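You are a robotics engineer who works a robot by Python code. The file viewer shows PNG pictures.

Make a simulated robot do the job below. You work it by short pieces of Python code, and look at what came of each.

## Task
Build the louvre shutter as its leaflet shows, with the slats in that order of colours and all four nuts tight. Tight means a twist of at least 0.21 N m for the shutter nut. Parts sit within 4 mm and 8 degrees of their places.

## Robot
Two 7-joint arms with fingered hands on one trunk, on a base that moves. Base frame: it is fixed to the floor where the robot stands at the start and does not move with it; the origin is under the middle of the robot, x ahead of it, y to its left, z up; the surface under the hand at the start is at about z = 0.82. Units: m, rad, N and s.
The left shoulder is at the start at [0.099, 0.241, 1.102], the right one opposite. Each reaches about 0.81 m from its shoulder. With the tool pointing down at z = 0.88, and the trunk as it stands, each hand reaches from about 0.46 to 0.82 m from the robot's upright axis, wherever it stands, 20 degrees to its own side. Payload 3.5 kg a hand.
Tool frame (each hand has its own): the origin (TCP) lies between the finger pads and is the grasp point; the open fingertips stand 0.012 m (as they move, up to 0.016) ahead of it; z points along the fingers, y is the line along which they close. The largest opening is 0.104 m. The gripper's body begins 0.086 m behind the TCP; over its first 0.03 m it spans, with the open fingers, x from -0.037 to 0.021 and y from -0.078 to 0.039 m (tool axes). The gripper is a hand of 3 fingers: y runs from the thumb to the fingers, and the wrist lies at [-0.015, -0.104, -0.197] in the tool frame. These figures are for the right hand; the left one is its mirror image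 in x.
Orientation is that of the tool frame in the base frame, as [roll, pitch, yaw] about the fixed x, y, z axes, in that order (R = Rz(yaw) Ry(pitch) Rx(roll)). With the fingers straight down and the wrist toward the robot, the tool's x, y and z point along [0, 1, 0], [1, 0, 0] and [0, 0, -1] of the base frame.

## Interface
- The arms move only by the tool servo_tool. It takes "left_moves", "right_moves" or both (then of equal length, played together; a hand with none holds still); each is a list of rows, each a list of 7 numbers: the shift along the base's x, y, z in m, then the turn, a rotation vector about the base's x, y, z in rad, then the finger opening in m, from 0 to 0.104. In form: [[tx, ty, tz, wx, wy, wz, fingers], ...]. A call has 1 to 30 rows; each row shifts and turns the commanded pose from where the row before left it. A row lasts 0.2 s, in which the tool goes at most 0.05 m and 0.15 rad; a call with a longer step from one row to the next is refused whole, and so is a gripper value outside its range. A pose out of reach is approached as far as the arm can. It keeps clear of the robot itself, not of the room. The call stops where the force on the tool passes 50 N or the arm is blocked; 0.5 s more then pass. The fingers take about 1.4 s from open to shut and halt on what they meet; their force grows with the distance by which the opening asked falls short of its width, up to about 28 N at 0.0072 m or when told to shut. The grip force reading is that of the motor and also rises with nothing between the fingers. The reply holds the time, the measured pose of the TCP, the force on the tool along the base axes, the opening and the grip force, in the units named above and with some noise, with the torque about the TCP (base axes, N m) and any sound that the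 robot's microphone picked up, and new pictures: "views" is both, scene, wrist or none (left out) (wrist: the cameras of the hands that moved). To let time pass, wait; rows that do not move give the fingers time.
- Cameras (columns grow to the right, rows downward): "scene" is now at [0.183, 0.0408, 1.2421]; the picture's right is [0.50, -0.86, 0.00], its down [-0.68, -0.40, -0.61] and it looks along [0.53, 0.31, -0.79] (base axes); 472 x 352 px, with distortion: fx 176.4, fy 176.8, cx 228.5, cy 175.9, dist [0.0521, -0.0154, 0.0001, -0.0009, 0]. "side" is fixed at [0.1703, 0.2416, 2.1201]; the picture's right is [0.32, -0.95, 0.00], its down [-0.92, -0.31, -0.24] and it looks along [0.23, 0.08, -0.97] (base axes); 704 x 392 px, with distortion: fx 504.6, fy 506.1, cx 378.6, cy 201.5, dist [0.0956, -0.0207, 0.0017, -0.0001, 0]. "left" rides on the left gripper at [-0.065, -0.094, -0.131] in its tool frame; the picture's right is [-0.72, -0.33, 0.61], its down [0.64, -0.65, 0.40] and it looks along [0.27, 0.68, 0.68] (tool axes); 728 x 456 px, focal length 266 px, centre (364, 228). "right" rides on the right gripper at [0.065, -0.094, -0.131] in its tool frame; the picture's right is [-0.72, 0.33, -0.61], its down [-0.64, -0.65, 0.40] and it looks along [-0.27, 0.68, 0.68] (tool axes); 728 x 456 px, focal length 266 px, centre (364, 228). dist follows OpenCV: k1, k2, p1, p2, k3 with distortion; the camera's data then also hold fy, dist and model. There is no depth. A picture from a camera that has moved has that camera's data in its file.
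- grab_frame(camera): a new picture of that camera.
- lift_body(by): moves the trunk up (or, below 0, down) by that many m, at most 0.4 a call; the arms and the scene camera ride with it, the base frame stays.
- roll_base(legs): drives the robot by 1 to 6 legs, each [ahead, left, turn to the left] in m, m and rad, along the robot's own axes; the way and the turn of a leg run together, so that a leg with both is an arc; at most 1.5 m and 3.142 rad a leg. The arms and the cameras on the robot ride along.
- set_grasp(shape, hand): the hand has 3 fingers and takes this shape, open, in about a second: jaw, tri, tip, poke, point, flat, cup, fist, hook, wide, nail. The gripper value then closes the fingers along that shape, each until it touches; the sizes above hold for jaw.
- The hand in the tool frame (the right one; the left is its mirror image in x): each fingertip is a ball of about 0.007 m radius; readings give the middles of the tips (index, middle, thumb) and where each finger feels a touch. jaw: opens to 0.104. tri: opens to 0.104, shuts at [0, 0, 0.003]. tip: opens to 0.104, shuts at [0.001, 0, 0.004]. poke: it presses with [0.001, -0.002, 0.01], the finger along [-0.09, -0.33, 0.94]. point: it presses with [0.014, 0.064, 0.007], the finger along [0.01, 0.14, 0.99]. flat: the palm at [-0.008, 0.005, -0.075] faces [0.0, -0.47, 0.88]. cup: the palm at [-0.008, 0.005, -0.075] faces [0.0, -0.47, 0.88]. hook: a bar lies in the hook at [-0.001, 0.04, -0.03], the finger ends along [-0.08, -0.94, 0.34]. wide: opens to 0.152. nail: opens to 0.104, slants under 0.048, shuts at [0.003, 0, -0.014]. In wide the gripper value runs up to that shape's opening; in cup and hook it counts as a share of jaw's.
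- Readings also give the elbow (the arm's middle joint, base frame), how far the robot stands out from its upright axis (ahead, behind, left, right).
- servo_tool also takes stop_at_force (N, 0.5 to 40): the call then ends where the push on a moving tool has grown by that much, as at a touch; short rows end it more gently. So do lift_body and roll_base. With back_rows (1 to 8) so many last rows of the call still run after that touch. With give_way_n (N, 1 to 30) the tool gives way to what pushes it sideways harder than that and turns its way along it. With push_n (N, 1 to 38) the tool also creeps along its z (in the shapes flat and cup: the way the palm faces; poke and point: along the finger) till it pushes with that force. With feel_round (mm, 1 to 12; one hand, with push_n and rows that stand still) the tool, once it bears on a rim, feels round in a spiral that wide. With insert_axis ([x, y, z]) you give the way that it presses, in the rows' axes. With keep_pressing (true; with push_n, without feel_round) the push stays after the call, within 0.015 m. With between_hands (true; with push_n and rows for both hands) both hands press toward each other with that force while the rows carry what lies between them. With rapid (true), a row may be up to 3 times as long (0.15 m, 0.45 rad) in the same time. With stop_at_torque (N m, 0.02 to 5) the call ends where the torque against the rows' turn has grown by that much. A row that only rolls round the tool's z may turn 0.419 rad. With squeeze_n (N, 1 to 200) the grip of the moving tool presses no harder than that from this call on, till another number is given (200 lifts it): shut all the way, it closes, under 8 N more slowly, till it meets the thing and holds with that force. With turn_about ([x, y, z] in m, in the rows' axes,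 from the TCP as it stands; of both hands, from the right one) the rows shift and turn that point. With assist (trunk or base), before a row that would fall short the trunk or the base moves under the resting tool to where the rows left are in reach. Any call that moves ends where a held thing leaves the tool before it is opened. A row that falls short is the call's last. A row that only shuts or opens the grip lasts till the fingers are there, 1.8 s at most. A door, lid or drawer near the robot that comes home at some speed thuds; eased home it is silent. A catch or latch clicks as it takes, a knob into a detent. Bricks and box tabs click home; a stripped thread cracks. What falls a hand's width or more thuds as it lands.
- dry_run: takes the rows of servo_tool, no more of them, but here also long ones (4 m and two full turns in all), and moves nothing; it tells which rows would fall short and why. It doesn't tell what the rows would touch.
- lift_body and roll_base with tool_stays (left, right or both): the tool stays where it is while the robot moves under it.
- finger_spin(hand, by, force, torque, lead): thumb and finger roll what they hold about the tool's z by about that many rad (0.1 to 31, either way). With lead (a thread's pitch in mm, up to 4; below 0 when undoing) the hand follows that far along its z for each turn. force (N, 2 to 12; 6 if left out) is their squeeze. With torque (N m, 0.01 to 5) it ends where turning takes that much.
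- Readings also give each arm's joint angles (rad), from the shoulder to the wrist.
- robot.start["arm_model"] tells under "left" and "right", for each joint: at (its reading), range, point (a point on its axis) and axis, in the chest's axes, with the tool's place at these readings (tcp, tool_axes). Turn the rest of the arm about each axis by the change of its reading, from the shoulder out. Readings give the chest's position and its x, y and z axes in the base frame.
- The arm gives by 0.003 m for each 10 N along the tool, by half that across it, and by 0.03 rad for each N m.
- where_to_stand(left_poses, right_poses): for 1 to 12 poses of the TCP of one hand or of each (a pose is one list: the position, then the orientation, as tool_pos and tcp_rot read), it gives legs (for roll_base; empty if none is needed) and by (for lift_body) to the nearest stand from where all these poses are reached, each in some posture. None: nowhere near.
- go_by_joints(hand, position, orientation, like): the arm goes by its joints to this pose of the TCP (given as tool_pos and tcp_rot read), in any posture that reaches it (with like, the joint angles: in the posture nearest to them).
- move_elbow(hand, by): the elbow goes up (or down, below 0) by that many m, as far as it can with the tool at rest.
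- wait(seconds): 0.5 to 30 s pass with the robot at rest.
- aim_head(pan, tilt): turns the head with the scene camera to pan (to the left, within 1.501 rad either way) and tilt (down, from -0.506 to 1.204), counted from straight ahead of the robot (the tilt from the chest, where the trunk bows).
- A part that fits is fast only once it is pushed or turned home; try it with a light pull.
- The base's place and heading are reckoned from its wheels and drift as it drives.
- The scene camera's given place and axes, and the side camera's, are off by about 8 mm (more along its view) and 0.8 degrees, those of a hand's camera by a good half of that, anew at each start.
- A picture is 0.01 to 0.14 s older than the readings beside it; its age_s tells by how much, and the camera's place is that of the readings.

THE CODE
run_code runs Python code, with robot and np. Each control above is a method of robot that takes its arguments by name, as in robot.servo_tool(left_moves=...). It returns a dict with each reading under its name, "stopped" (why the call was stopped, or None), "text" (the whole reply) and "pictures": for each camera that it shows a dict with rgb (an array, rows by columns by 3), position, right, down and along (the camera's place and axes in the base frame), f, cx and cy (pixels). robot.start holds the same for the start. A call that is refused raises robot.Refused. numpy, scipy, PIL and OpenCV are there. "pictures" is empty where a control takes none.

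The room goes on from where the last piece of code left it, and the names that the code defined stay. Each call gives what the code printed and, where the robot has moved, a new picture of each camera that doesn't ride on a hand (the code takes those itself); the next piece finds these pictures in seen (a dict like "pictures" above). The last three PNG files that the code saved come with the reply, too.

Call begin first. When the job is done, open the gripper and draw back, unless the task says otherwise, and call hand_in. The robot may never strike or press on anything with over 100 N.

Request:
begin()

```text
The code runs in /workdir/runs/start0.
t: 0.0
left_tool_pos: [0.4064, 0.3849, 1.15]
left_tcp_rot: [3.141, 0.001, 1.571]
left_force: [-0.1, -0.4, -0.2]
left_moment: [-0.02, -0.03, -0.05]
left_gripper_width: 0.1037
left_finger_force: 0.1
left_shape: jaw
left_fingertips: [[-0.006, 0.058, 0.0034], [0.01, 0.0586, 0.004], [0.0002, -0.0595, 0.0017]]
left_joint angles: [1.724, 1.288, -0.475, 2.021, 1.574, -2.011, 0.63]
left_elbow: [0.1968, 0.5249, 1.1202]
right_tool_pos: [0.5049, 0.0117, 1.1209]
right_tcp_rot: [-3.14, -0.001, 1.571]
right_force: [0.6, -0.1, -0.2]
right_moment: [0.02, 0.04, 0.05]
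right_gripper_width: 0.1036
right_finger_force: 0.2
right_shape: jaw
right_fingertips: [[0.0067, 0.0574, 0.0034], [-0.0111, 0.0593, 0.0033], [0.0002, -0.0589, 0.0026]]
right_joint angles: [2.002, 0.101, -1.065, 1.628, 1.115, -2.011, 1.311]
right_elbow: [0.3918, -0.2475, 1.1764]
trunk travel left (down, up): [-0.2, 0.554]
robot x, y, heading: [-0.0025, 0.0002, -0.002]
stands out: [0.581, 0.24, 0.599, 0.309]
chest position: [0.0792, -0.0004, 1.1058]
chest axes: [[0.9752, 0.0, -0.2213], [0.0, 1.0, 0.0], [0.2213, 0.0, 0.9752]]
head pan, tilt: [0.525, 0.911]
at 0 s; pictures: scene, side
```

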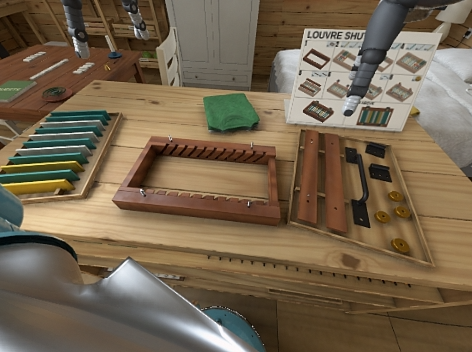

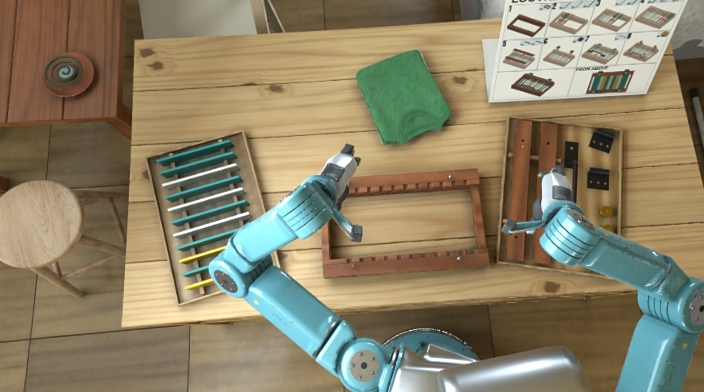

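```python
from PIL import Image
import cv2
print(robot.start.keys())
print(robot.start['arm_model'])
def save(p,name,scale=2,box=None):
    im=Image.fromarray(p['rgb'] if isinstance(p,dict) else p)
    if box: im=im.crop(box)
    im=im.resize((int(im.width*scale),int(im.height*scale)),Image.LANCZOS)
    im.save(name)
r=robot.grab_frame(camera='right'); l=robot.grab_frame(camera='left')
print(r['text'])
print({k:v for k,v in r['pictures']['right'].items() if k!='rgb'})
save(r['pictures']['right'],'r.png',2); save(l['pictures']['left'],'l.png',2)
save(robot.start['pictures']['side'],'s.png',2)
print({k:v for k,v in robot.start['pictures']['side'].items() if k!='rgb'})
print({k:v for k,v in robot.start['pictures']['scene'].items() if k!='rgb'})
```

```text
dict_keys(['stopped', 'text', 't', 'left_tool_pos', 'left_tcp_rot', 'left_force', 'left_moment', 'left_gripper_width', 'left_finger_force', 'left_shape', 'left_fingertips', 'left_joint angles', 'left_elbow', 'right_tool_pos', 'right_tcp_rot', 'right_force', 'right_moment', 'right_gripper_width', 'right_finger_force', 'right_shape', 'right_fingertips', 'right_joint angles', 'right_elbow', 'trunk travel left (down, up)', 'robot x, y, heading', 'stands out', 'chest position', 'chest axes', 'head pan, tilt', 'pictures', 'arm_model'])
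{'left': {'at': [1.72526, 1.28875, -0.4749, 2.02127, 1.57429, -2.0101, 0.62937], 'range': [[-1.15192, 2.96706], [-0.40143, 2.56563], [-2.56563, 2.56563], [0.03491, 2.51327], [-2.86234, 2.86234], [-2.00713, 2.00713], [-3.00197, 3.00197]], 'point': [[0.02, 0.1735, 0.0], [0.02, 0.2405, 0.0], [0.0449, 0.3274, 0.0039], [0.1115, 0.5265, 0.0401], [0.1355, 0.5023, 0.1273], [0.1634, 0.4015, 0.285], [0.2054, 0.4015, 0.2495]], 'axis': [[0.0, -1.0, 0.0], [-0.1538, 0.0, 0.9881], [-0.275, -0.9605, -0.0428], [0.9144, -0.2475, -0.3204], [-0.1477, 0.5327, -0.8333], [-0.38, -0.8084, -0.4495], [-0.7636, 0.0, 0.6457]], 'slides': [False, False, False, False, False, False, False], 'tcp': [0.3089, 0.3864, 0.1158], 'tool_axes': [[-0.0001, 1.0, -0.0001], [0.9752, 0.0001, 0.2212], [0.2212, -0.0001, -0.9752]]}, 'right': {'at': [2.00172, 0.10053, -1.065, 1.62857, 1.11561, -2.00992, 1.31039], 'range': [[-1.15192, 2.96706], [-0.40143, 2.56563], [-2.56563, 2.56563], [0.03491, 2.51327], [-2.86234, 2.86234], [-2.00713, 2.00713], [-3.00197, 3.00197]], 'point': [[0.02, -0.1735, 0.0], [0.02, -0.2405, 0.0], [0.1018, -0.2496, 0.0376], [0.2891, -0.2458, 0.139], [0.2993, -0.1693, 0.192], [0.2662, -0.0037, 0.2776], [0.3082, -0.0037, 0.2421]], 'axis': [[0.0, -1.0, 0.0], [0.4177, 0.0, -0.9086], [0.904, -0.1003, 0.4156], [-0.4096, -0.482, 0.7745], [-0.1747, 0.8748, 0.452], [0.6242, -0.2566, 0.7379], [0.7635, 0.0, -0.6458]], 'slides': [False, False, False, False, False, False, False], 'tcp': [0.4117, 0.0114, 0.1083], 'tool_axes': [[-0.0006, 1.0, -0.0007], [0.9753, 0.0008, 0.2211], [0.2211, -0.0005, -0.9753]]}}
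taken
{'position': array([0.4108, 0.0738, 1.2524]), 'right': array([ 0.3273, -0.7181,  0.6142]), 'down': array([-0.6515, -0.6423, -0.4037]), 'along': array([ 0.6843, -0.2681, -0.6781]), 'f': 266.3, 'cx': 364.0, 'cy': 228.0, 'age_s': 0.125}
{'position': array([0.1703, 0.2416, 2.1201]), 'right': array([ 0.3196, -0.9475,  0.    ]), 'down': array([-0.9202, -0.3104, -0.2387]), 'along': array([ 0.2261,  0.0763, -0.9711]), 'f': 504.6, 'cx': 378.6, 'cy': 201.5, 'fy': 506.1, 'dist': array([ 0.0956, -0.0207,  0.0017, -0.0001,  0.    ]), 'model': 'radial', 'age_s': 0.123}
{'position': array([0.183 , 0.0408, 1.2421]), 'right': array([ 0.5018, -0.865 ,  0.    ]), 'down': array([-0.6839, -0.3968, -0.6123]), 'along': array([ 0.5296,  0.3073, -0.7906]), 'f': 176.4, 'cx': 228.5, 'cy': 175.9, 'fy': 176.8, 'dist': array([ 0.0521, -0.0154,  0.0001, -0.0009,  0.    ]), 'model': 'radial', 'age_s': 0.127}
at 0 s; pictures: r.png, l.png, s.png
```

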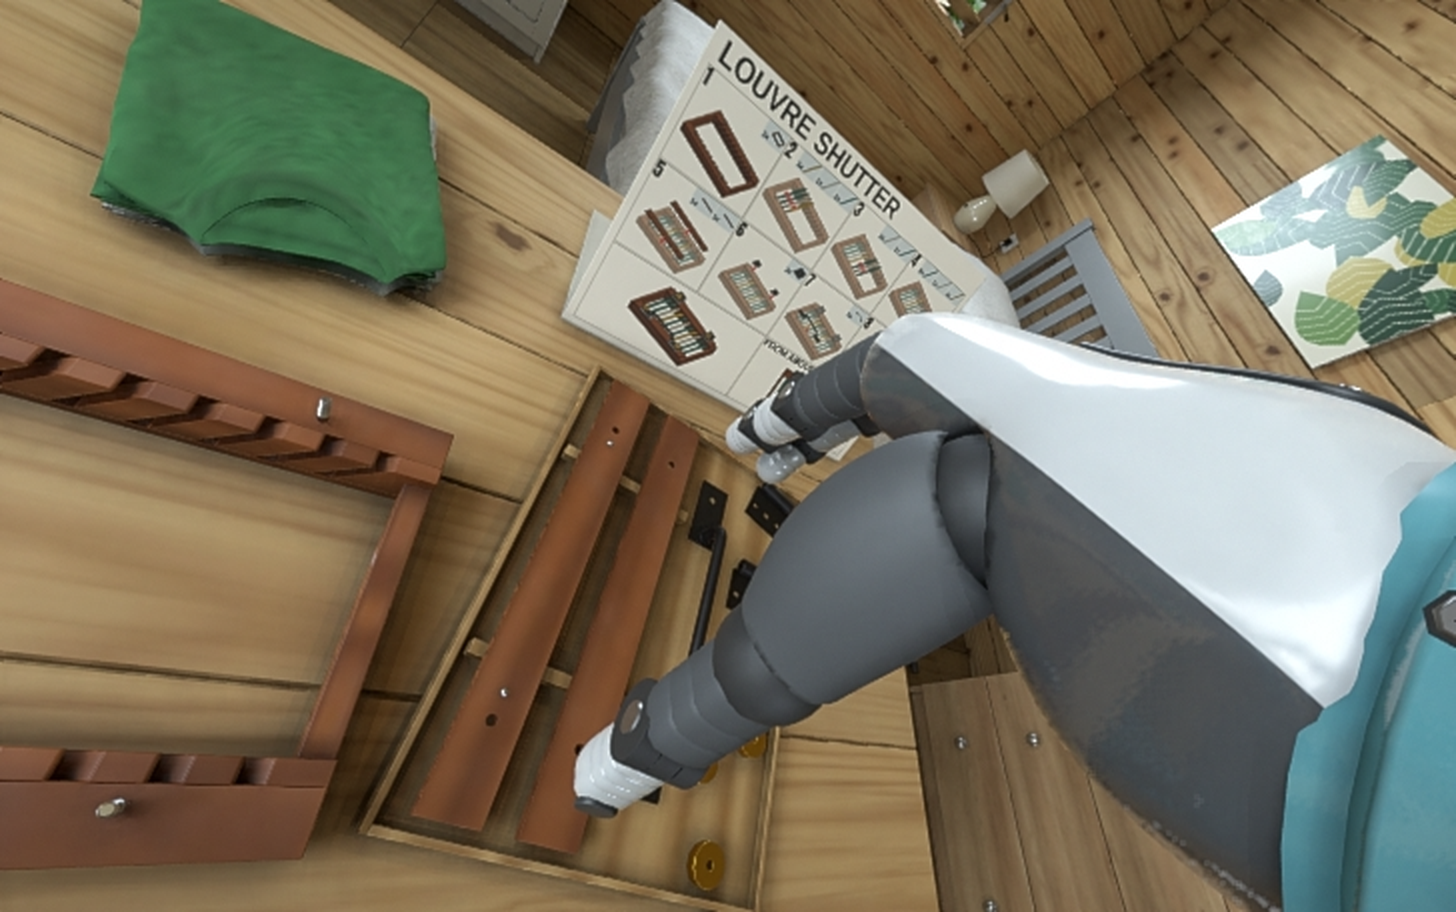

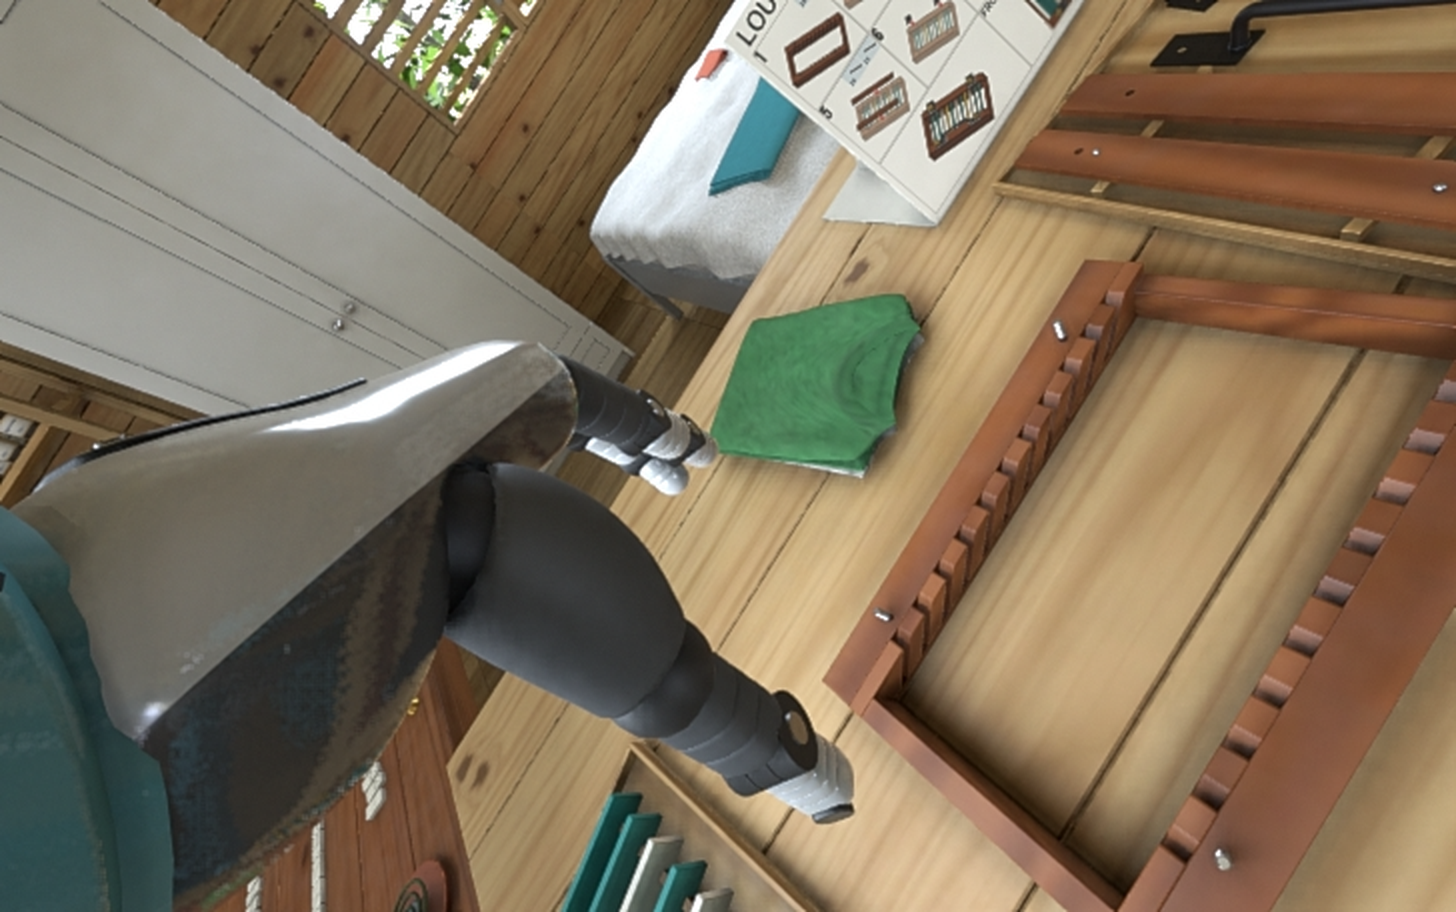

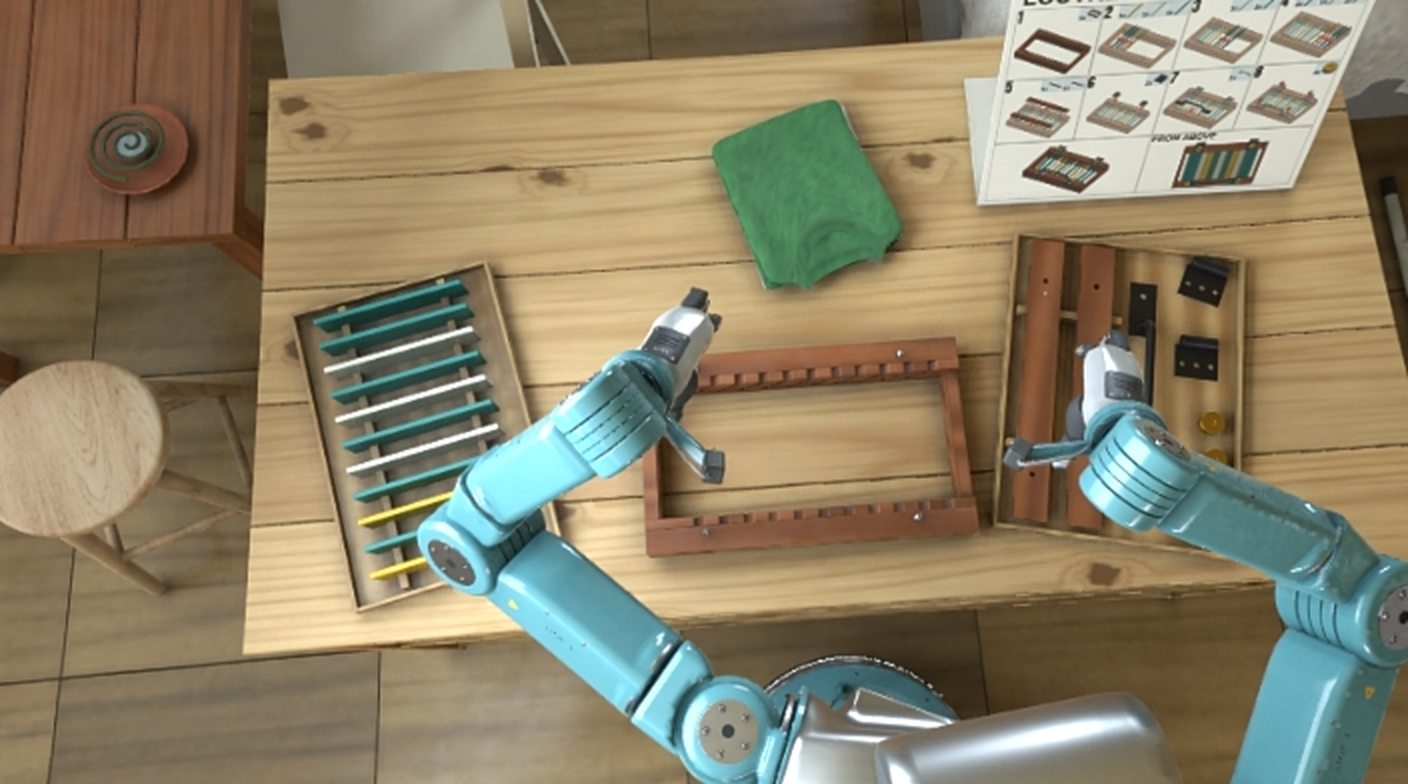

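```python
from scipy.spatial.transform import Rotation as Rot
import time, pickle
np.set_printoptions(precision=4,suppress=True,linewidth=160)
def ray(p,u,v):
    fx=p['f']; fy=p.get('fy',fx)
    if 'dist' in p:
        K=np.array([[fx,0,p['cx']],[0,fy,p['cy']],[0,0,1]])
        x,y=cv2.undistortPoints(np.array([[[u,v]]],float),K,np.array(p['dist'],float))[0,0]
    else: x=(u-p['cx'])/fx; y=(v-p['cy'])/fy
    d=p['along']+x*p['right']+y*p['down']
    return np.array(p['position']),d/np.linalg.norm(d)
def hit(p,u,v,z):
    o,d=ray(p,u,v); return o+d*(z-o[2])/d[2]
def proj(p,X):
    X=np.atleast_2d(X)-p['position']
    x=X@p['right']/(X@p['along']); y=X@p['down']/(X@p['along'])
    if 'dist' in p:
        k1,k2,p1,p2,k3=p['dist']; r2=x*x+y*y; s=1+k1*r2+k2*r2*r2+k3*r2**3
        x,y=x*s+2*p1*x*y+p2*(r2+2*x*x), y*s+p1*(r2+2*y*y)+2*p2*x*y
    return np.c_[p['cx']+p['f']*x,p['cy']+p.get('fy',p['f'])*y]
def tri(obs):
    A=np.zeros((3,3));b=np.zeros(3)
    for p,u,v in obs:
        o,d=ray(p,u,v);M=np.eye(3)-np.outer(d,d);A+=M;b+=M@o
    X=np.linalg.solve(A,b)
    return X,[np.round(proj(p,X)[0]-[u,v],1) for p,u,v in obs]
S0=robot.start['pictures']['side']; C0=robot.start['pictures']['scene']; R0=r['pictures']['right']; L0=l['pictures']['left']
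for n,(u,v) in dict(fr_nl=(648,556),fr_nr=(978,532),fr_fr=(957,339),stray1=(295,315),stray2=(487,262),stray3=(358,610),ptray1=(1017,235),ptray2=(1248,260),ptray3=(993,527),leafL=(978,204),leafR=(1293,188),tabNL=(243,655),tabFL=(270,80),tabN=(1100,598)).items():
    print(n,hit(S0,u/2,v/2,0.82))
print('stud FR',tri([(S0,900/2,353/2),(R0,323/2,402/2),(L0,1057/2,323/2)]))
print('fr corner FR',tri([(S0,957/2,339/2),(R0,453/2,435/2),(L0,1086/2,261/2)]))
print('leaf topleft',tri([(C0,305,29),(R0,720/2,21/2)]))
print('leaf botleft',tri([(C0,286,123),(R0,563/2,318/2),(L0,937/2,225/2),(S0,978/2,204/2)]))
```

```text
fr_nl [0.2389 0.4116 0.82  ]
fr_nr [0.4029 0.0222 0.82  ]
fr_fr [0.6424 0.1178 0.82  ]
stray1 [0.3909 0.9647 0.82  ]
stray2 [0.5424 0.7556 0.82  ]
stray3 [0.065  0.7291 0.82  ]
ptray1 [0.8113 0.0818 0.82  ]
ptray2 [ 0.8714 -0.2181  0.82  ]
ptray3 [0.4152 0.0059 0.82  ]
leafL [0.8387 0.1447 0.82  ]
leafR [ 0.9916 -0.2511  0.82  ]
tabNL [-0.0252  0.8366  0.82  ]
tabFL [0.6954 1.1376 0.82  ]
tabN [ 0.3732 -0.142   0.82  ]
stud FR (array([0.5748, 0.1862, 0.8927]), [array([0.4, 0.4]), array([-0. , -0.7]), array([-0.5,  0.5])])
fr corner FR (array([0.6248, 0.1232, 0.865 ]), [array([-0.5,  0.3]), array([0.7, 0.6]), array([-0.7, -0.4])])
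leaf topleft (array([1.3658, 0.2829, 0.9702]), [array([-0.3, -0.2]), array([0.3, 0.6])])
leaf botleft (array([0.8443, 0.1428, 0.8048]), [array([ 2.1, -2.3]), array([-1.1,  2.1]), array([-1.3,  3.4]), array([0.1, 0.8])])
at 0 s; pictures: none, as the robot has not moved
```

```python
ST={'last':robot.start}
def upd(res):
    if 'left_tool_pos' in res: ST['last']=res
    return res
def pose(h):
    s=ST['last']; return np.array(s[h+'_tool_pos']),Rot.from_euler('xyz',s[h+'_tcp_rot']).as_matrix()
GR={'left':0.104,'right':0.104}
def rows_to(p0,R0_,p1,R1,g,step=0.04,astep=0.12,n=None):
    d=np.array(p1)-p0; w=Rot.from_matrix(R1@R0_.T).as_rotvec()
    if n is None: n=max(1,int(np.ceil(np.linalg.norm(d)/step)),int(np.ceil(np.linalg.norm(w)/astep)))
    return [list(map(float,d/n))+list(map(float,w/n))+[float(g)] for i in range(n)]
def brief(res,h):
    print(h,'t',res['t'],'pos',np.array(res[h+'_tool_pos']),'rot',np.array(res[h+'_tcp_rot']),'F',res[h+'_force'],'M',res[h+'_moment'],'w',res[h+'_gripper_width'],'gf',res[h+'_finger_force'],'| stopped:',res['stopped'])
def move(h,p=None,R=None,g=None,step=0.04,astep=0.12,quiet=False,**kw):
    p0,R0_=pose(h)
    if p is None:p=p0
    if R is None:R=R0_
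    if g is not None: GR[h]=g
    rows=rows_to(p0,R0_,p,R,GR[h],step,astep)
    for i in range(0,len(rows),30):
        res=upd(robot.servo_tool(**{h+'_moves':rows[i:i+30]},**kw))
        if res['stopped']: break
    if not quiet or res['stopped']: brief(res,h)
    return res
def dry(h,p,R):
    p0,R0_=pose(h)
    rows=rows_to(p0,R0_,p,R,GR[h],n=10)
    res=robot.dry_run(**{h+'_moves':rows}); print(res['text']); return res
def Rz(a): return Rot.from_euler('z',a).as_matrix()
def Ry(a): return Rot.from_euler('y',a).as_matrix()
def Rx(a): return Rot.from_euler('x',a).as_matrix()
RD=np.array([[0,1,0],[1,0,0],[0,0,-1.]])
def cam(c):
    p=robot.grab_frame(camera=c)['pictures'][c]; return p
D=np.deg2rad
Rl=Rz(D(10))@Ry(D(-20))@RD
dry('right',[0.78,-0.13,1.03],Rl)
print(Rl)
```

```text
every row is in reach
right fingertips at the last pose, as now bent (base frame): [[0.834, -0.115, 1.047], [0.838, -0.132, 1.046], [0.726, -0.14, 1.007]]
[[-0.1736  0.9254  0.3368]
 [ 0.9848  0.1632  0.0594]
 [ 0.      0.342  -0.9397]]
at 0 s; pictures: scene, side
```

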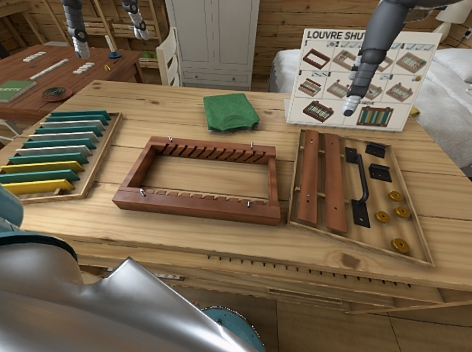

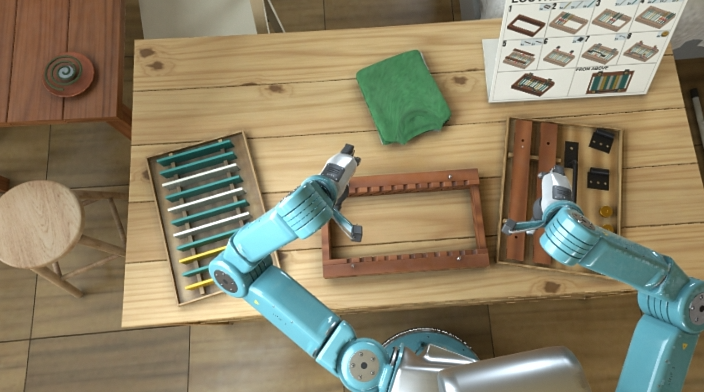

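```python
Rl=Rz(D(5))@Ry(D(-10))@RD
move('right',[0.78,-0.13,1.0],Rl)
p=cam('right'); LF1=p; save(p,'r.png',2)
```

```text
right t 2.3 pos [ 0.7803 -0.1319  1.0003] rot [2.974 0.005 1.657] F [-0.8, 0.4, -0.3] M [-0.01, 0.03, 0.0] w 0.1035 gf 0.0 | stopped: None
at 2 s; pictures: scene, side, r.png
```

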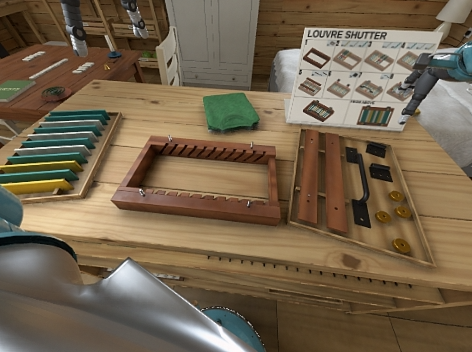

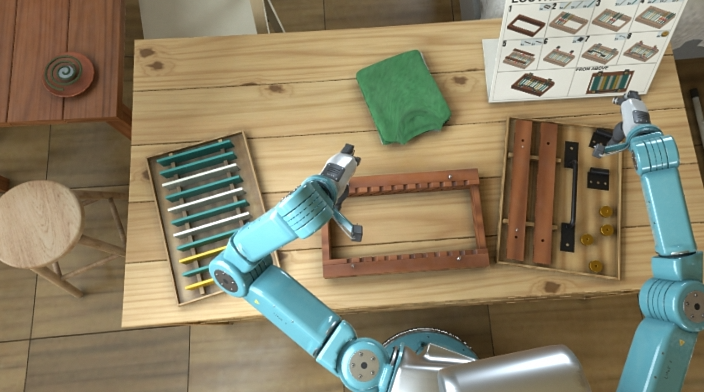

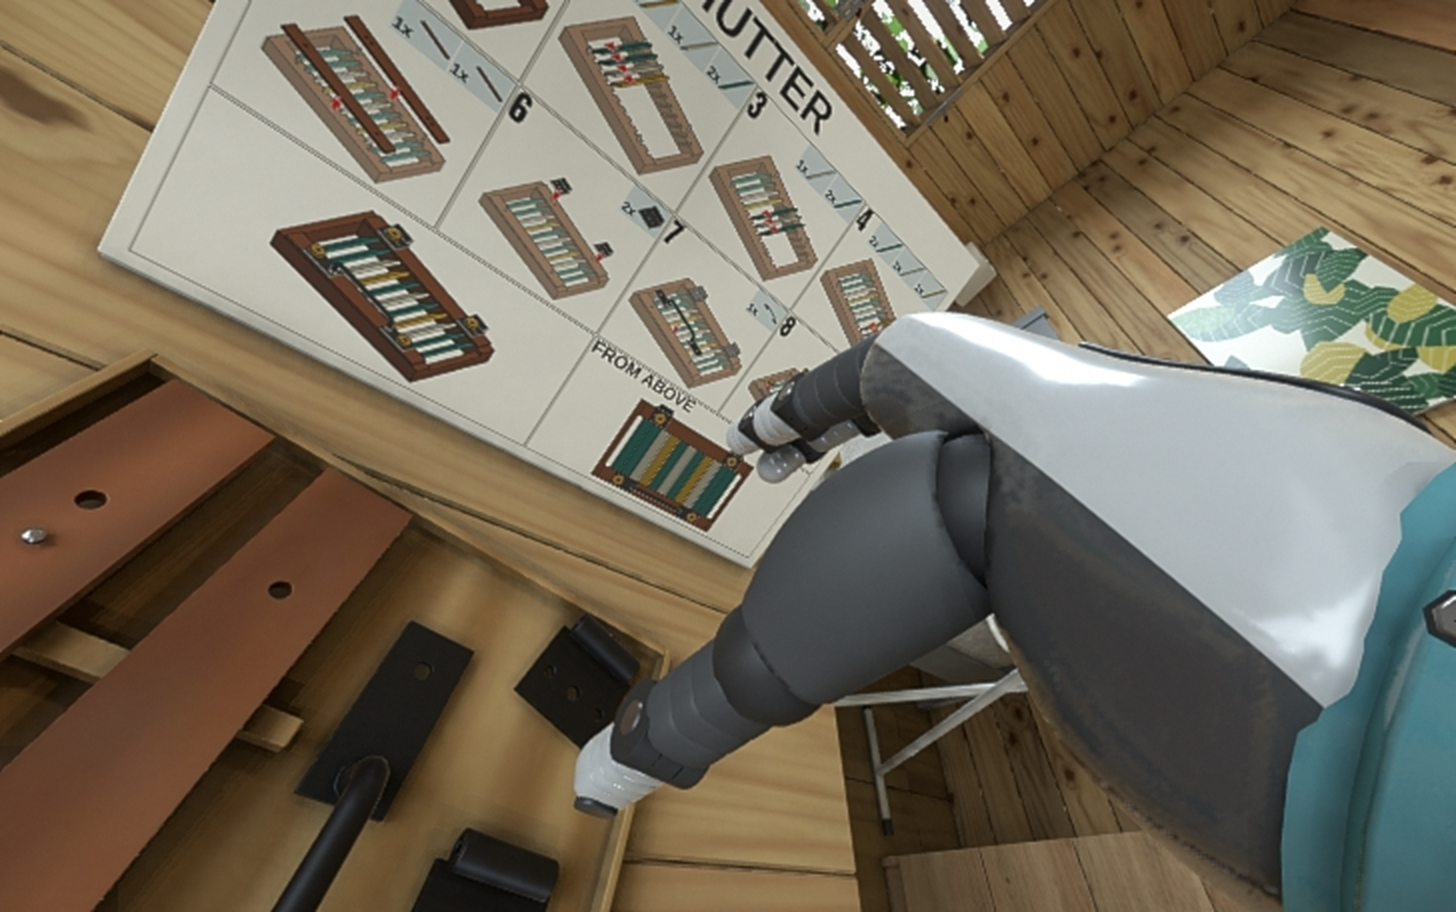

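```python
BL,e=tri([(LF1,100/2,253/2),(R0,563/2,318/2),(L0,937/2,225/2),(S0,978/2,204/2)]);print(BL,e)
BR,e=tri([(LF1,750/2,568/2),(S0,1293/2,188/2)]);print(BR,e)
print(tri([(LF1,972/2,243/2),(seen['scene'],441,33)]))
print(tri([(LF1,520/2,108/2),(R0,741/2,228/2),(L0,877/2,35/2),(S0,1096/2,83/2)]))
print(tri([(LF1,757/2,105/2),(R0,860/2,208/2),(S0,1194/2,8/2)]))
print(tri([(LF1,90/2,499/2),(R0,615/2,430/2),(L0,1079/2,152/2),(S0,1046/2,280/2)]))
print(tri([(LF1,279/2,590/2),(R0,671/2,465/2),(L0,1130/2,93/2),(S0,1096/2,286/2)]))
```

```text
[0.8314 0.1435 0.8255] [array([3.3, 1.7]), array([-0.7, -0.8]), array([-1.4, -0.5]), array([0.1, 1.6])]
[ 0.9914 -0.2516  0.82  ] [array([-0.2, -0.3]), array([0.2, 0.1])]
(array([ 0.8875, -0.1258,  1.105 ]), [array([-0.7, -0.7]), array([0.4, 0. ])])
(array([0.9537, 0.0673, 0.9779]), [array([2. , 2.5]), array([0.1, 0.3]), array([-0.7, -1.5]), array([-1.8,  0.7])])
(array([ 1.0296, -0.0088,  1.0563]), [array([-0.2, -0.2]), array([-0.9, -0.7]), array([1.2, 0.2])])
(array([0.7433, 0.0315, 0.8483]), [array([3.3, 0.3]), array([-0.1, -0.7]), array([-1.4, -0.3]), array([-0.2,  1.6])])
(array([ 0.7558, -0.0334,  0.8483]), [array([ 2.3, -0.4]), array([-0.3, -1. ]), array([-1.2,  0. ]), array([0.2, 1.7])])
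at 2 s; pictures: none, as the robot has not moved
```

```python
CAMT={'right':(np.array([0.065,-0.094,-0.131]),),'left':(np.array([-0.065,-0.094,-0.131]),)}
for h,pp in (('right',R0),('left',L0)):
    s=robot.start; P=np.array(s[h+'_tool_pos']); Rm=Rot.from_euler('xyz',s[h+'_tcp_rot']).as_matrix()
    print(h,Rm.T@(pp['position']-P),Rm.T@pp['right'],Rm.T@pp['down'],Rm.T@pp['along'])
    CAMT[h]=(Rm.T@(pp['position']-P),Rm.T@np.c_[pp['right'],pp['down'],pp['along']])
def vcam(h,P,Rm):
    t,C=CAMT[h]; M=Rm@C
    return dict(position=P+Rm@t,right=M[:,0],down=M[:,1],along=M[:,2],f=266.3,cx=364.,cy=228.)
eu=(BR-BL);eu[2]=0;eu/=np.linalg.norm(eu); nh=np.array([-eu[1],eu[0],0]); ev=nh*np.sin(D(29))+np.array([0,0,np.cos(D(29))]); en=np.cross(eu,ev)
print(eu,ev,en)
def lpt(a,b): return BL+a*eu+b*ev
for P,yaw,pit in (([0.85,-0.2,0.93],15,-15),([0.87,-0.2,0.95],15,-20),([0.87,-0.2,1.0],15,-20),([0.83,-0.08,1.0],15,-20),([0.85,-0.22,0.9],15,-15)):
    Rm=Rz(D(yaw))@Ry(D(pit))@RD;P=np.array(P)
    vc=vcam('right',P,Rm)
    print(P,'tcp dist',(P-BL)@en,'cam dist',(vc['position']-BL)@en)
    print(proj(vc,[lpt(0,0),lpt(.426,0),lpt(.426,.3),lpt(0,.3),lpt(.32,.05)]).round().tolist())
    dry('right',P,Rm)
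```

```text
right [ 0.0623 -0.0943 -0.1313] [-0.7176  0.3262 -0.6154] [-0.6426 -0.651   0.4041] [-0.2689  0.6853  0.6767]
left [-0.0632 -0.0934 -0.1314] [-0.7179 -0.3274  0.6143] [ 0.6422 -0.6521  0.4029] [0.2686 0.6838 0.6784]
[ 0.3754 -0.9269  0.    ] [0.4494 0.182  0.8746] [-0.8107 -0.3283  0.4848]
[ 0.85 -0.2   0.93] tcp dist 0.1483440581840805 cam dist 0.29986924082718486
[[-69.0, -2.0], [368.0, 290.0], [516.0, 107.0], [188.0, -360.0], [328.0, 212.0]]
right hand would fall short: row 7, 8, 9, 10 (row 7: the arm is stretched; short by 0.013 m and 0.017 rad; the last pose is in reach with the trunk moved by -0.1 m; with assist the robot looks for a place from which the rows are in reach)
right fingertips at the last pose, as now bent (base frame): [[0.904, -0.177, 0.943], [0.909, -0.193, 0.942], [0.796, -0.213, 0.912]]
[ 0.87 -0.2   0.95] tcp dist 0.14182700331978892 cam dist 0.2952131860928997
[[-145.0, 17.0], [345.0, 316.0], [485.0, 130.0], [154.0, -299.0], [301.0, 236.0]]
right hand would fall short: row 6, 7, 8, 9, 10 (row 6: the arm is stretched; short by 0.009 m and 0.017 rad; the last pose is in reach with the trunk moved by -0.1 m; with assist the robot looks for a place from which the rows are in reach)
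right fingertips at the last pose, as now bent (base frame): [[0.922, -0.178, 0.967], [0.928, -0.194, 0.967], [0.818, -0.212, 0.927]]
[ 0.87 -0.2   1.  ] tcp dist 0.1660674843321058 cam dist 0.3194536671052166
[[-140.0, 80.0], [321.0, 333.0], [454.0, 157.0], [130.0, -210.0], [276.0, 261.0]]
right hand would fall short: row 6, 7, 8, 9, 10 (row 6: the arm is stretched; short by 0.012 m and 0.017 rad; the last pose is in reach with the trunk moved by -0.2 m; with assist the robot looks for a place from which the rows are in reach)
right fingertips at the last pose, as now bent (base frame): [[0.922, -0.178, 1.017], [0.928, -0.194, 1.017], [0.818, -0.212, 0.977]]
[ 0.83 -0.08  1.  ] tcp dist 0.1590970149009953 cam dist 0.3124831976741061
[[52.0, 194.0], [387.0, 375.0], [504.0, 215.0], [265.0, -57.0], [355.0, 315.0]]
right hand would fall short: row 10 (row 10: the arm is stretched; short by 0.005 m and 0.017 rad; the last pose is in reach with the trunk moved by -0.05 m; with assist the robot looks for a place from which the rows are in reach)
right fingertips at the last pose, as now bent (base frame): [[0.882, -0.058, 1.017], [0.888, -0.074, 1.017], [0.778, -0.092, 0.977]]
[ 0.85 -0.22  0.9 ] tcp dist 0.1403659302382816 cam dist 0.2918911128813859
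[[-95.0, -71.0], [374.0, 267.0], [529.0, 75.0], [184.0, -465.0], [333.0, 181.0]]
right hand would fall short: row 7, 8, 9, 10 (row 7: the arm is stretched; short by 0.014 m and 0.017 rad; the last pose is in reach with the trunk moved by -0.1 m; with assist the robot looks for a place from which the rows are in reach)
right fingertips at the last pose, as now bent (base frame): [[0.904, -0.197, 0.913], [0.909, -0.213, 0.912], [0.796, -0.233, 0.882]]
at 2 s; pictures: scene, side
```

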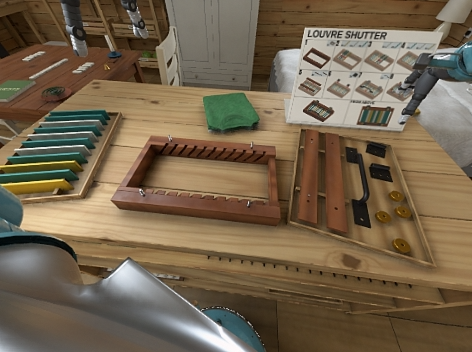

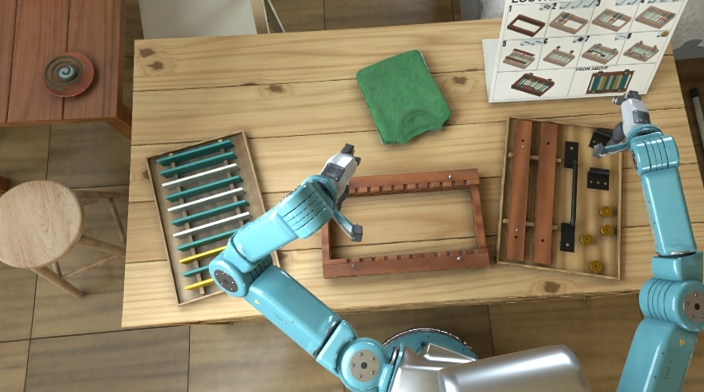

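```python
def rect(p,org,eu_,ev_,a0,a1,b0,b1,res):
    a=np.arange(a0,a1,res); b=np.arange(b1,b0,-res)
    A,B=np.meshgrid(a,b); X=org+A[...,None]*eu_+B[...,None]*ev_
    uv=proj(p,X.reshape(-1,3)).reshape(A.shape+(2,)).astype(np.float32)
    return cv2.remap(p['rgb'],uv[...,0],uv[...,1],cv2.INTER_CUBIC)
def camavg(c,n=4):
    ps=[cam(c) for i in range(n)]
    p=dict(ps[0]); p['rgb']=np.mean([q['rgb'].astype(float) for q in ps],0).round().astype(np.uint8)
    for k in('position','right','down','along'): p[k]=np.mean([q[k] for q in ps],0)
    return p
save(rect(LF1,BL,eu,ev,-0.01,0.44,-0.01,0.33,0.0003),'a.png',1)
Rm=Rz(D(10))@Ry(D(-15))@RD
move('right',[0.80,-0.07,1.02],Rm)
LF2=camavg('right'); save(LF2,'r.png',2)
save(rect(LF2,BL,eu,ev,-0.01,0.44,-0.01,0.33,0.0003),'b.png',1)
```

```text
right t 3.2 pos [ 0.7991 -0.07    1.0184] rot [ 2.876 -0.004  1.745] F [0.4, -0.6, 0.1] M [-0.01, -0.03, 0.01] w 0.1035 gf 0.1 | stopped: None
at 3 s; pictures: scene, side, a.png, r.png, b.png
```

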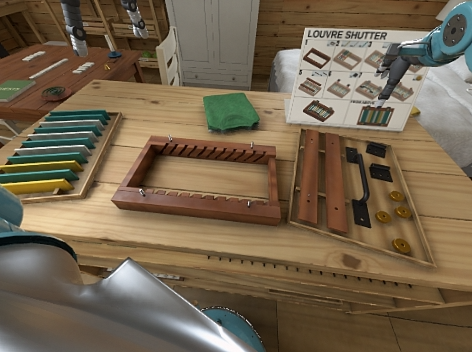

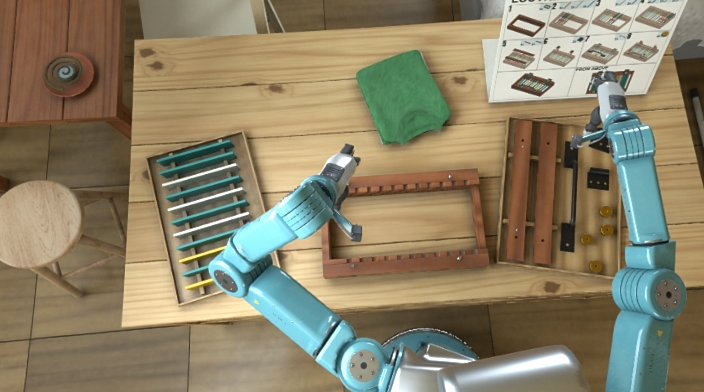

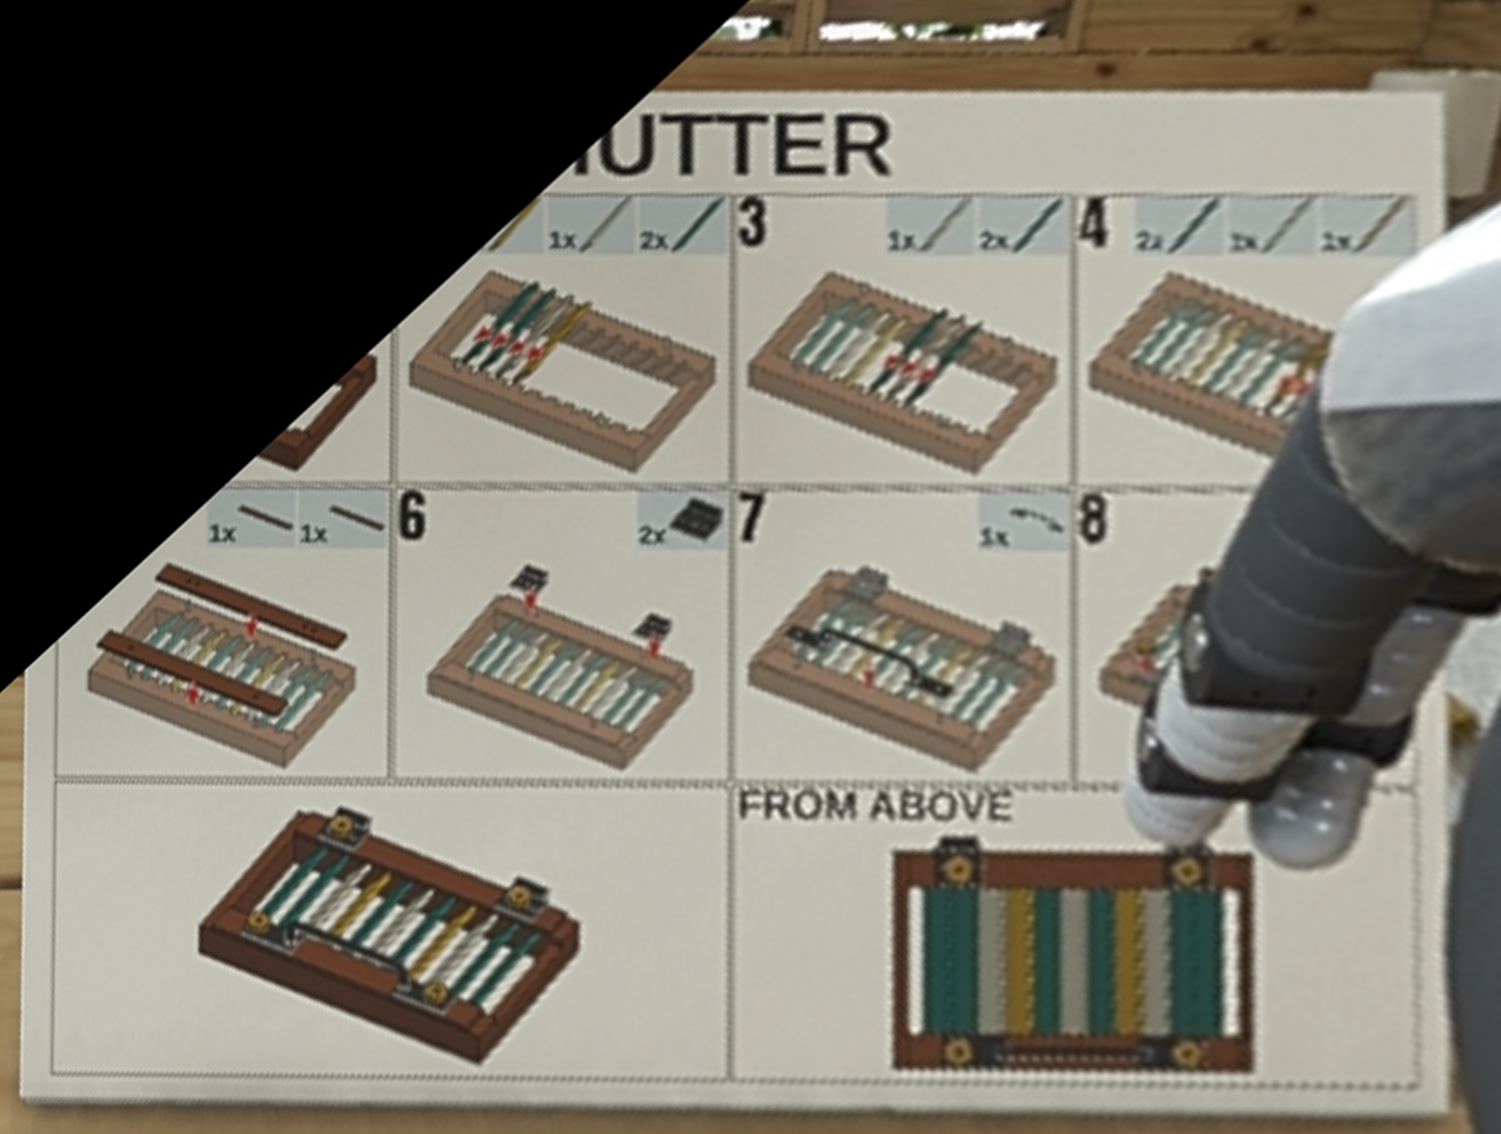

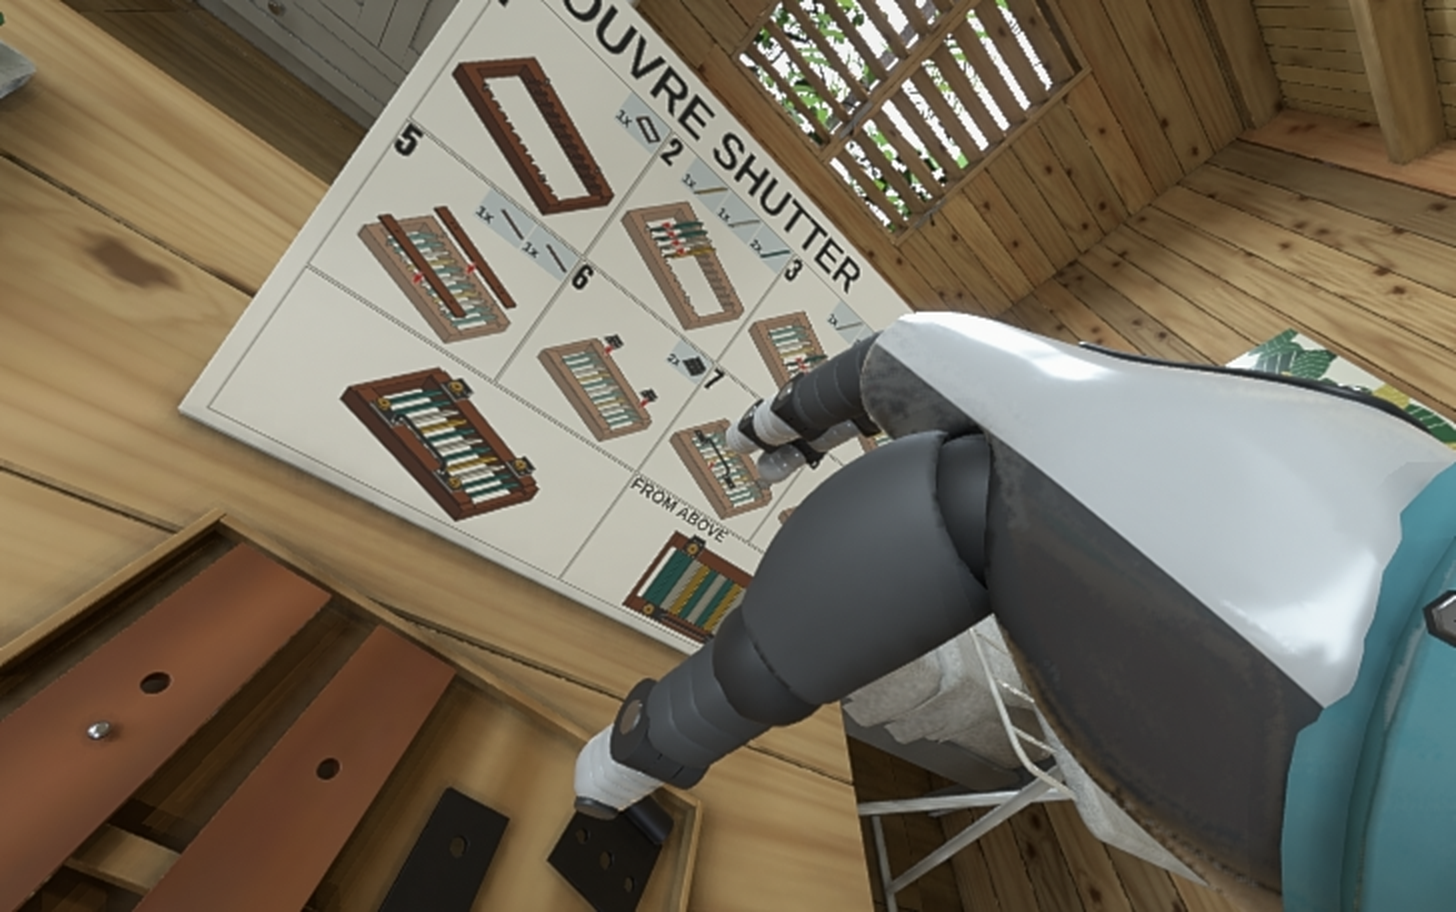

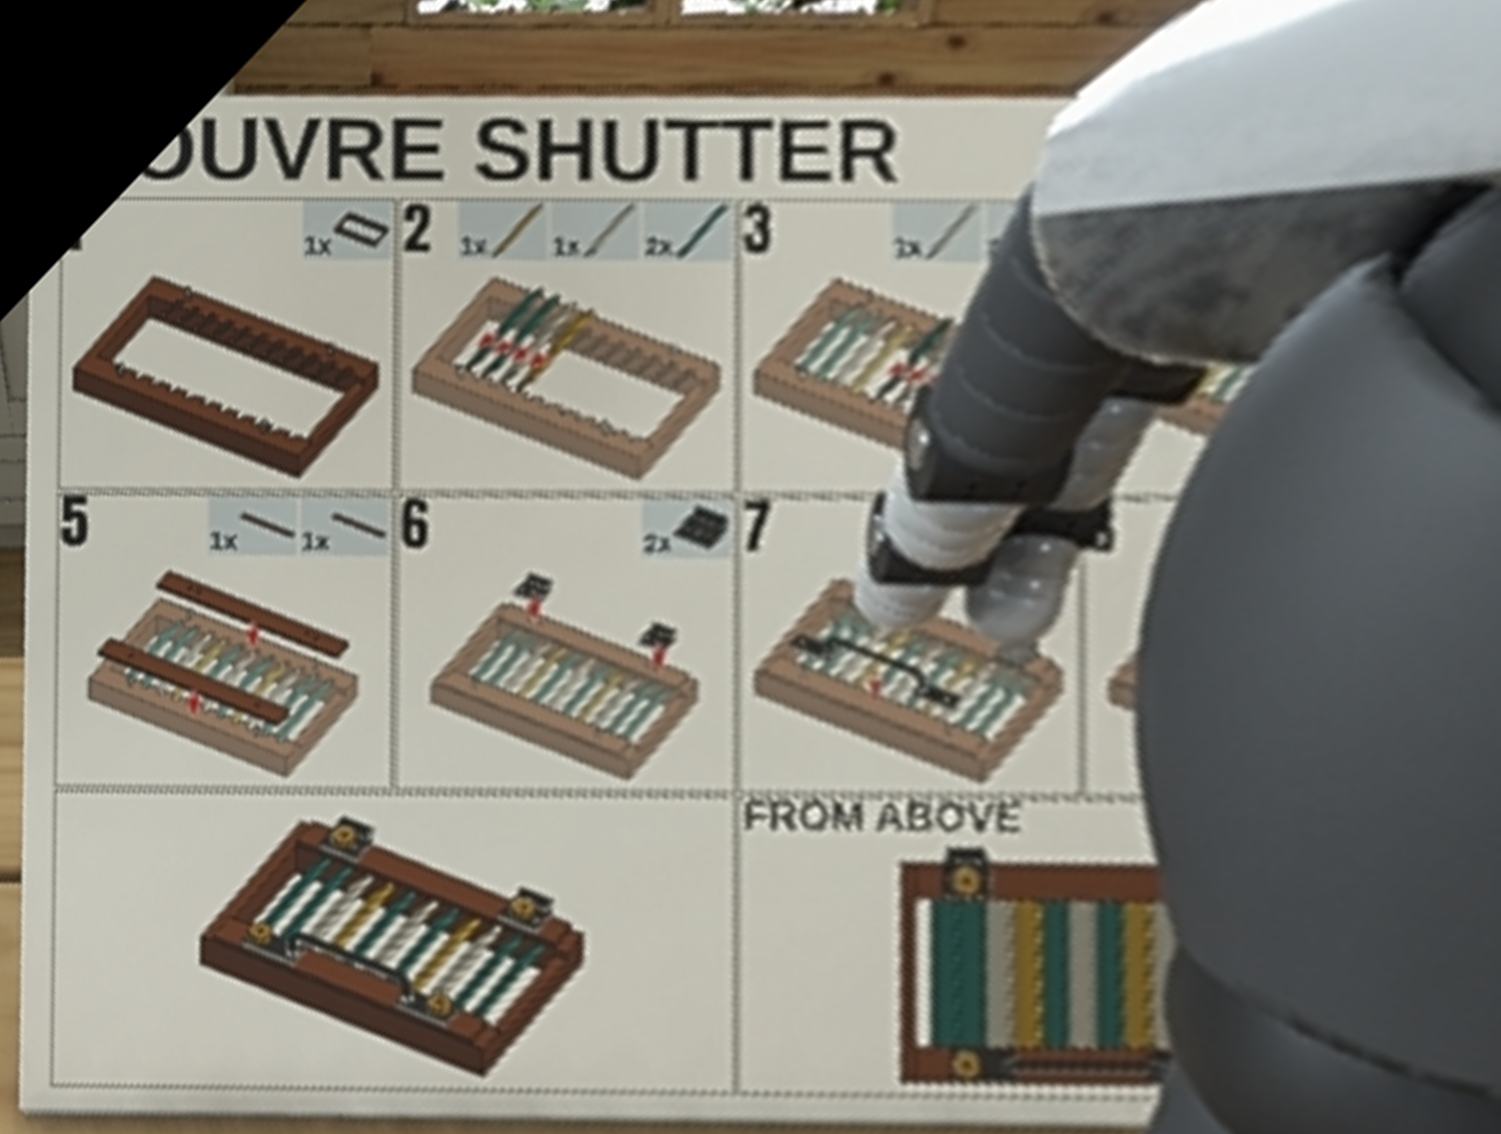

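```python
ps=[cam('right') for i in range(5)]
for q in ps: print(q['position'],q['along'],q['right'])
print(robot.grab_frame(camera='right').keys())
for i in range(5):
    res=upd(robot.wait(seconds=0.5)); brief(res,'right')
print(res['text'])
print(np.abs(ps[0]['rgb'].astype(int)-ps[1]['rgb']).mean())
```

```text
[ 0.6628 -0.0295  1.1232] [ 0.8718 -0.1142 -0.4765] [ 0.2785 -0.6847  0.6736]
[ 0.6628 -0.0295  1.1232] [ 0.8718 -0.1142 -0.4765] [ 0.2785 -0.6847  0.6736]
[ 0.6628 -0.0295  1.1232] [ 0.8718 -0.1142 -0.4765] [ 0.2785 -0.6847  0.6736]
[ 0.6628 -0.0295  1.1232] [ 0.8718 -0.1142 -0.4765] [ 0.2785 -0.6847  0.6736]
[ 0.6628 -0.0295  1.1232] [ 0.8718 -0.1142 -0.4765] [ 0.2785 -0.6847  0.6736]
dict_keys(['stopped', 'text', 'taken', 'pictures'])
right t 3.7 pos [ 0.7991 -0.0703  1.018 ] rot [ 2.874 -0.003  1.746] F [0.2, 0.9, -1.1] M [0.01, 0.01, 0.0] w 0.1035 gf 0.1 | stopped: None
right t 4.2 pos [ 0.7991 -0.0703  1.0179] rot [ 2.874 -0.003  1.746] F [-0.7, 0.3, -0.2] M [0.02, -0.01, 0.0] w 0.1035 gf 0.1 | stopped: None
right t 4.7 pos [ 0.7991 -0.0703  1.0179] rot [ 2.874 -0.003  1.746] F [0.4, 0.2, -0.2] M [-0.02, 0.0, -0.02] w 0.1035 gf 0.1 | stopped: None
right t 5.2 pos [ 0.7991 -0.0703  1.018 ] rot [ 2.874 -0.003  1.746] F [0.2, -0.4, -0.5] M [0.01, 0.0, -0.02] w 0.1035 gf 0.1 | stopped: None
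right t 5.7 pos [ 0.7991 -0.0702  1.018 ] rot [ 2.874 -0.003  1.746] F [-0.1, -0.2, 0.1] M [-0.01, 0.0, -0.01] w 0.1035 gf 0.0 | stopped: None
t: 5.7
left_tool_pos: [0.4064, 0.3849, 1.15]
left_tcp_rot: [3.141, 0.001, 1.571]
left_force: [0.9, -0.1, -0.4]
left_mean force: [-0.27, -0.22, -0.43]
left_moment: [-0.01, 0.05, -0.02]
left_gripper_width: 0.1037
left_finger_force: 0.0
left_shape: jaw
left_fingertips: [[-0.006, 0.058, 0.0034], [0.01, 0.0586, 0.004], [0.0002, -0.0595, 0.0017]]
left_joint angles: [1.754, 1.29, -0.496, 2.016, 1.58, -2.011, 0.63]
left_elbow: [0.1992, 0.5274, 1.1194]
right_tool_pos: [0.7991, -0.0702, 1.018]
right_tcp_rot: [2.874, -0.003, 1.746]
right_force: [-0.1, -0.2, 0.1]
right_mean force: [-0.01, -0.04, -0.01]
right_moment: [-0.01, 0.0, -0.01]
right_gripper_width: 0.1035
right_finger_force: 0.0
right_shape: jaw
right_fingertips: [[0.0067, 0.0574, 0.0034], [-0.0111, 0.0593, 0.0033], [0.0002, -0.0589, 0.0026]]
right_joint angles: [1.843, 0.033, -1.203, 0.585, 0.948, -0.956, 0.421]
right_elbow: [0.3995, -0.2236, 1.1259]
trunk travel left (down, up): [-0.2, 0.554]
robot x, y, heading: [-0.0025, 0.0002, -0.002]
stands out: [0.871, 0.24, 0.599, 0.303]
chest position: [0.0806, 0.0002, 1.1032]
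chest axes: [[0.9746, 0.0, -0.2238], [0.0, 1.0, 0.0], [0.2238, 0.0, 0.9746]]
head pan, tilt: [0.525, 0.911]
2.107478230833494
at 6 s; pictures: scene, side
```

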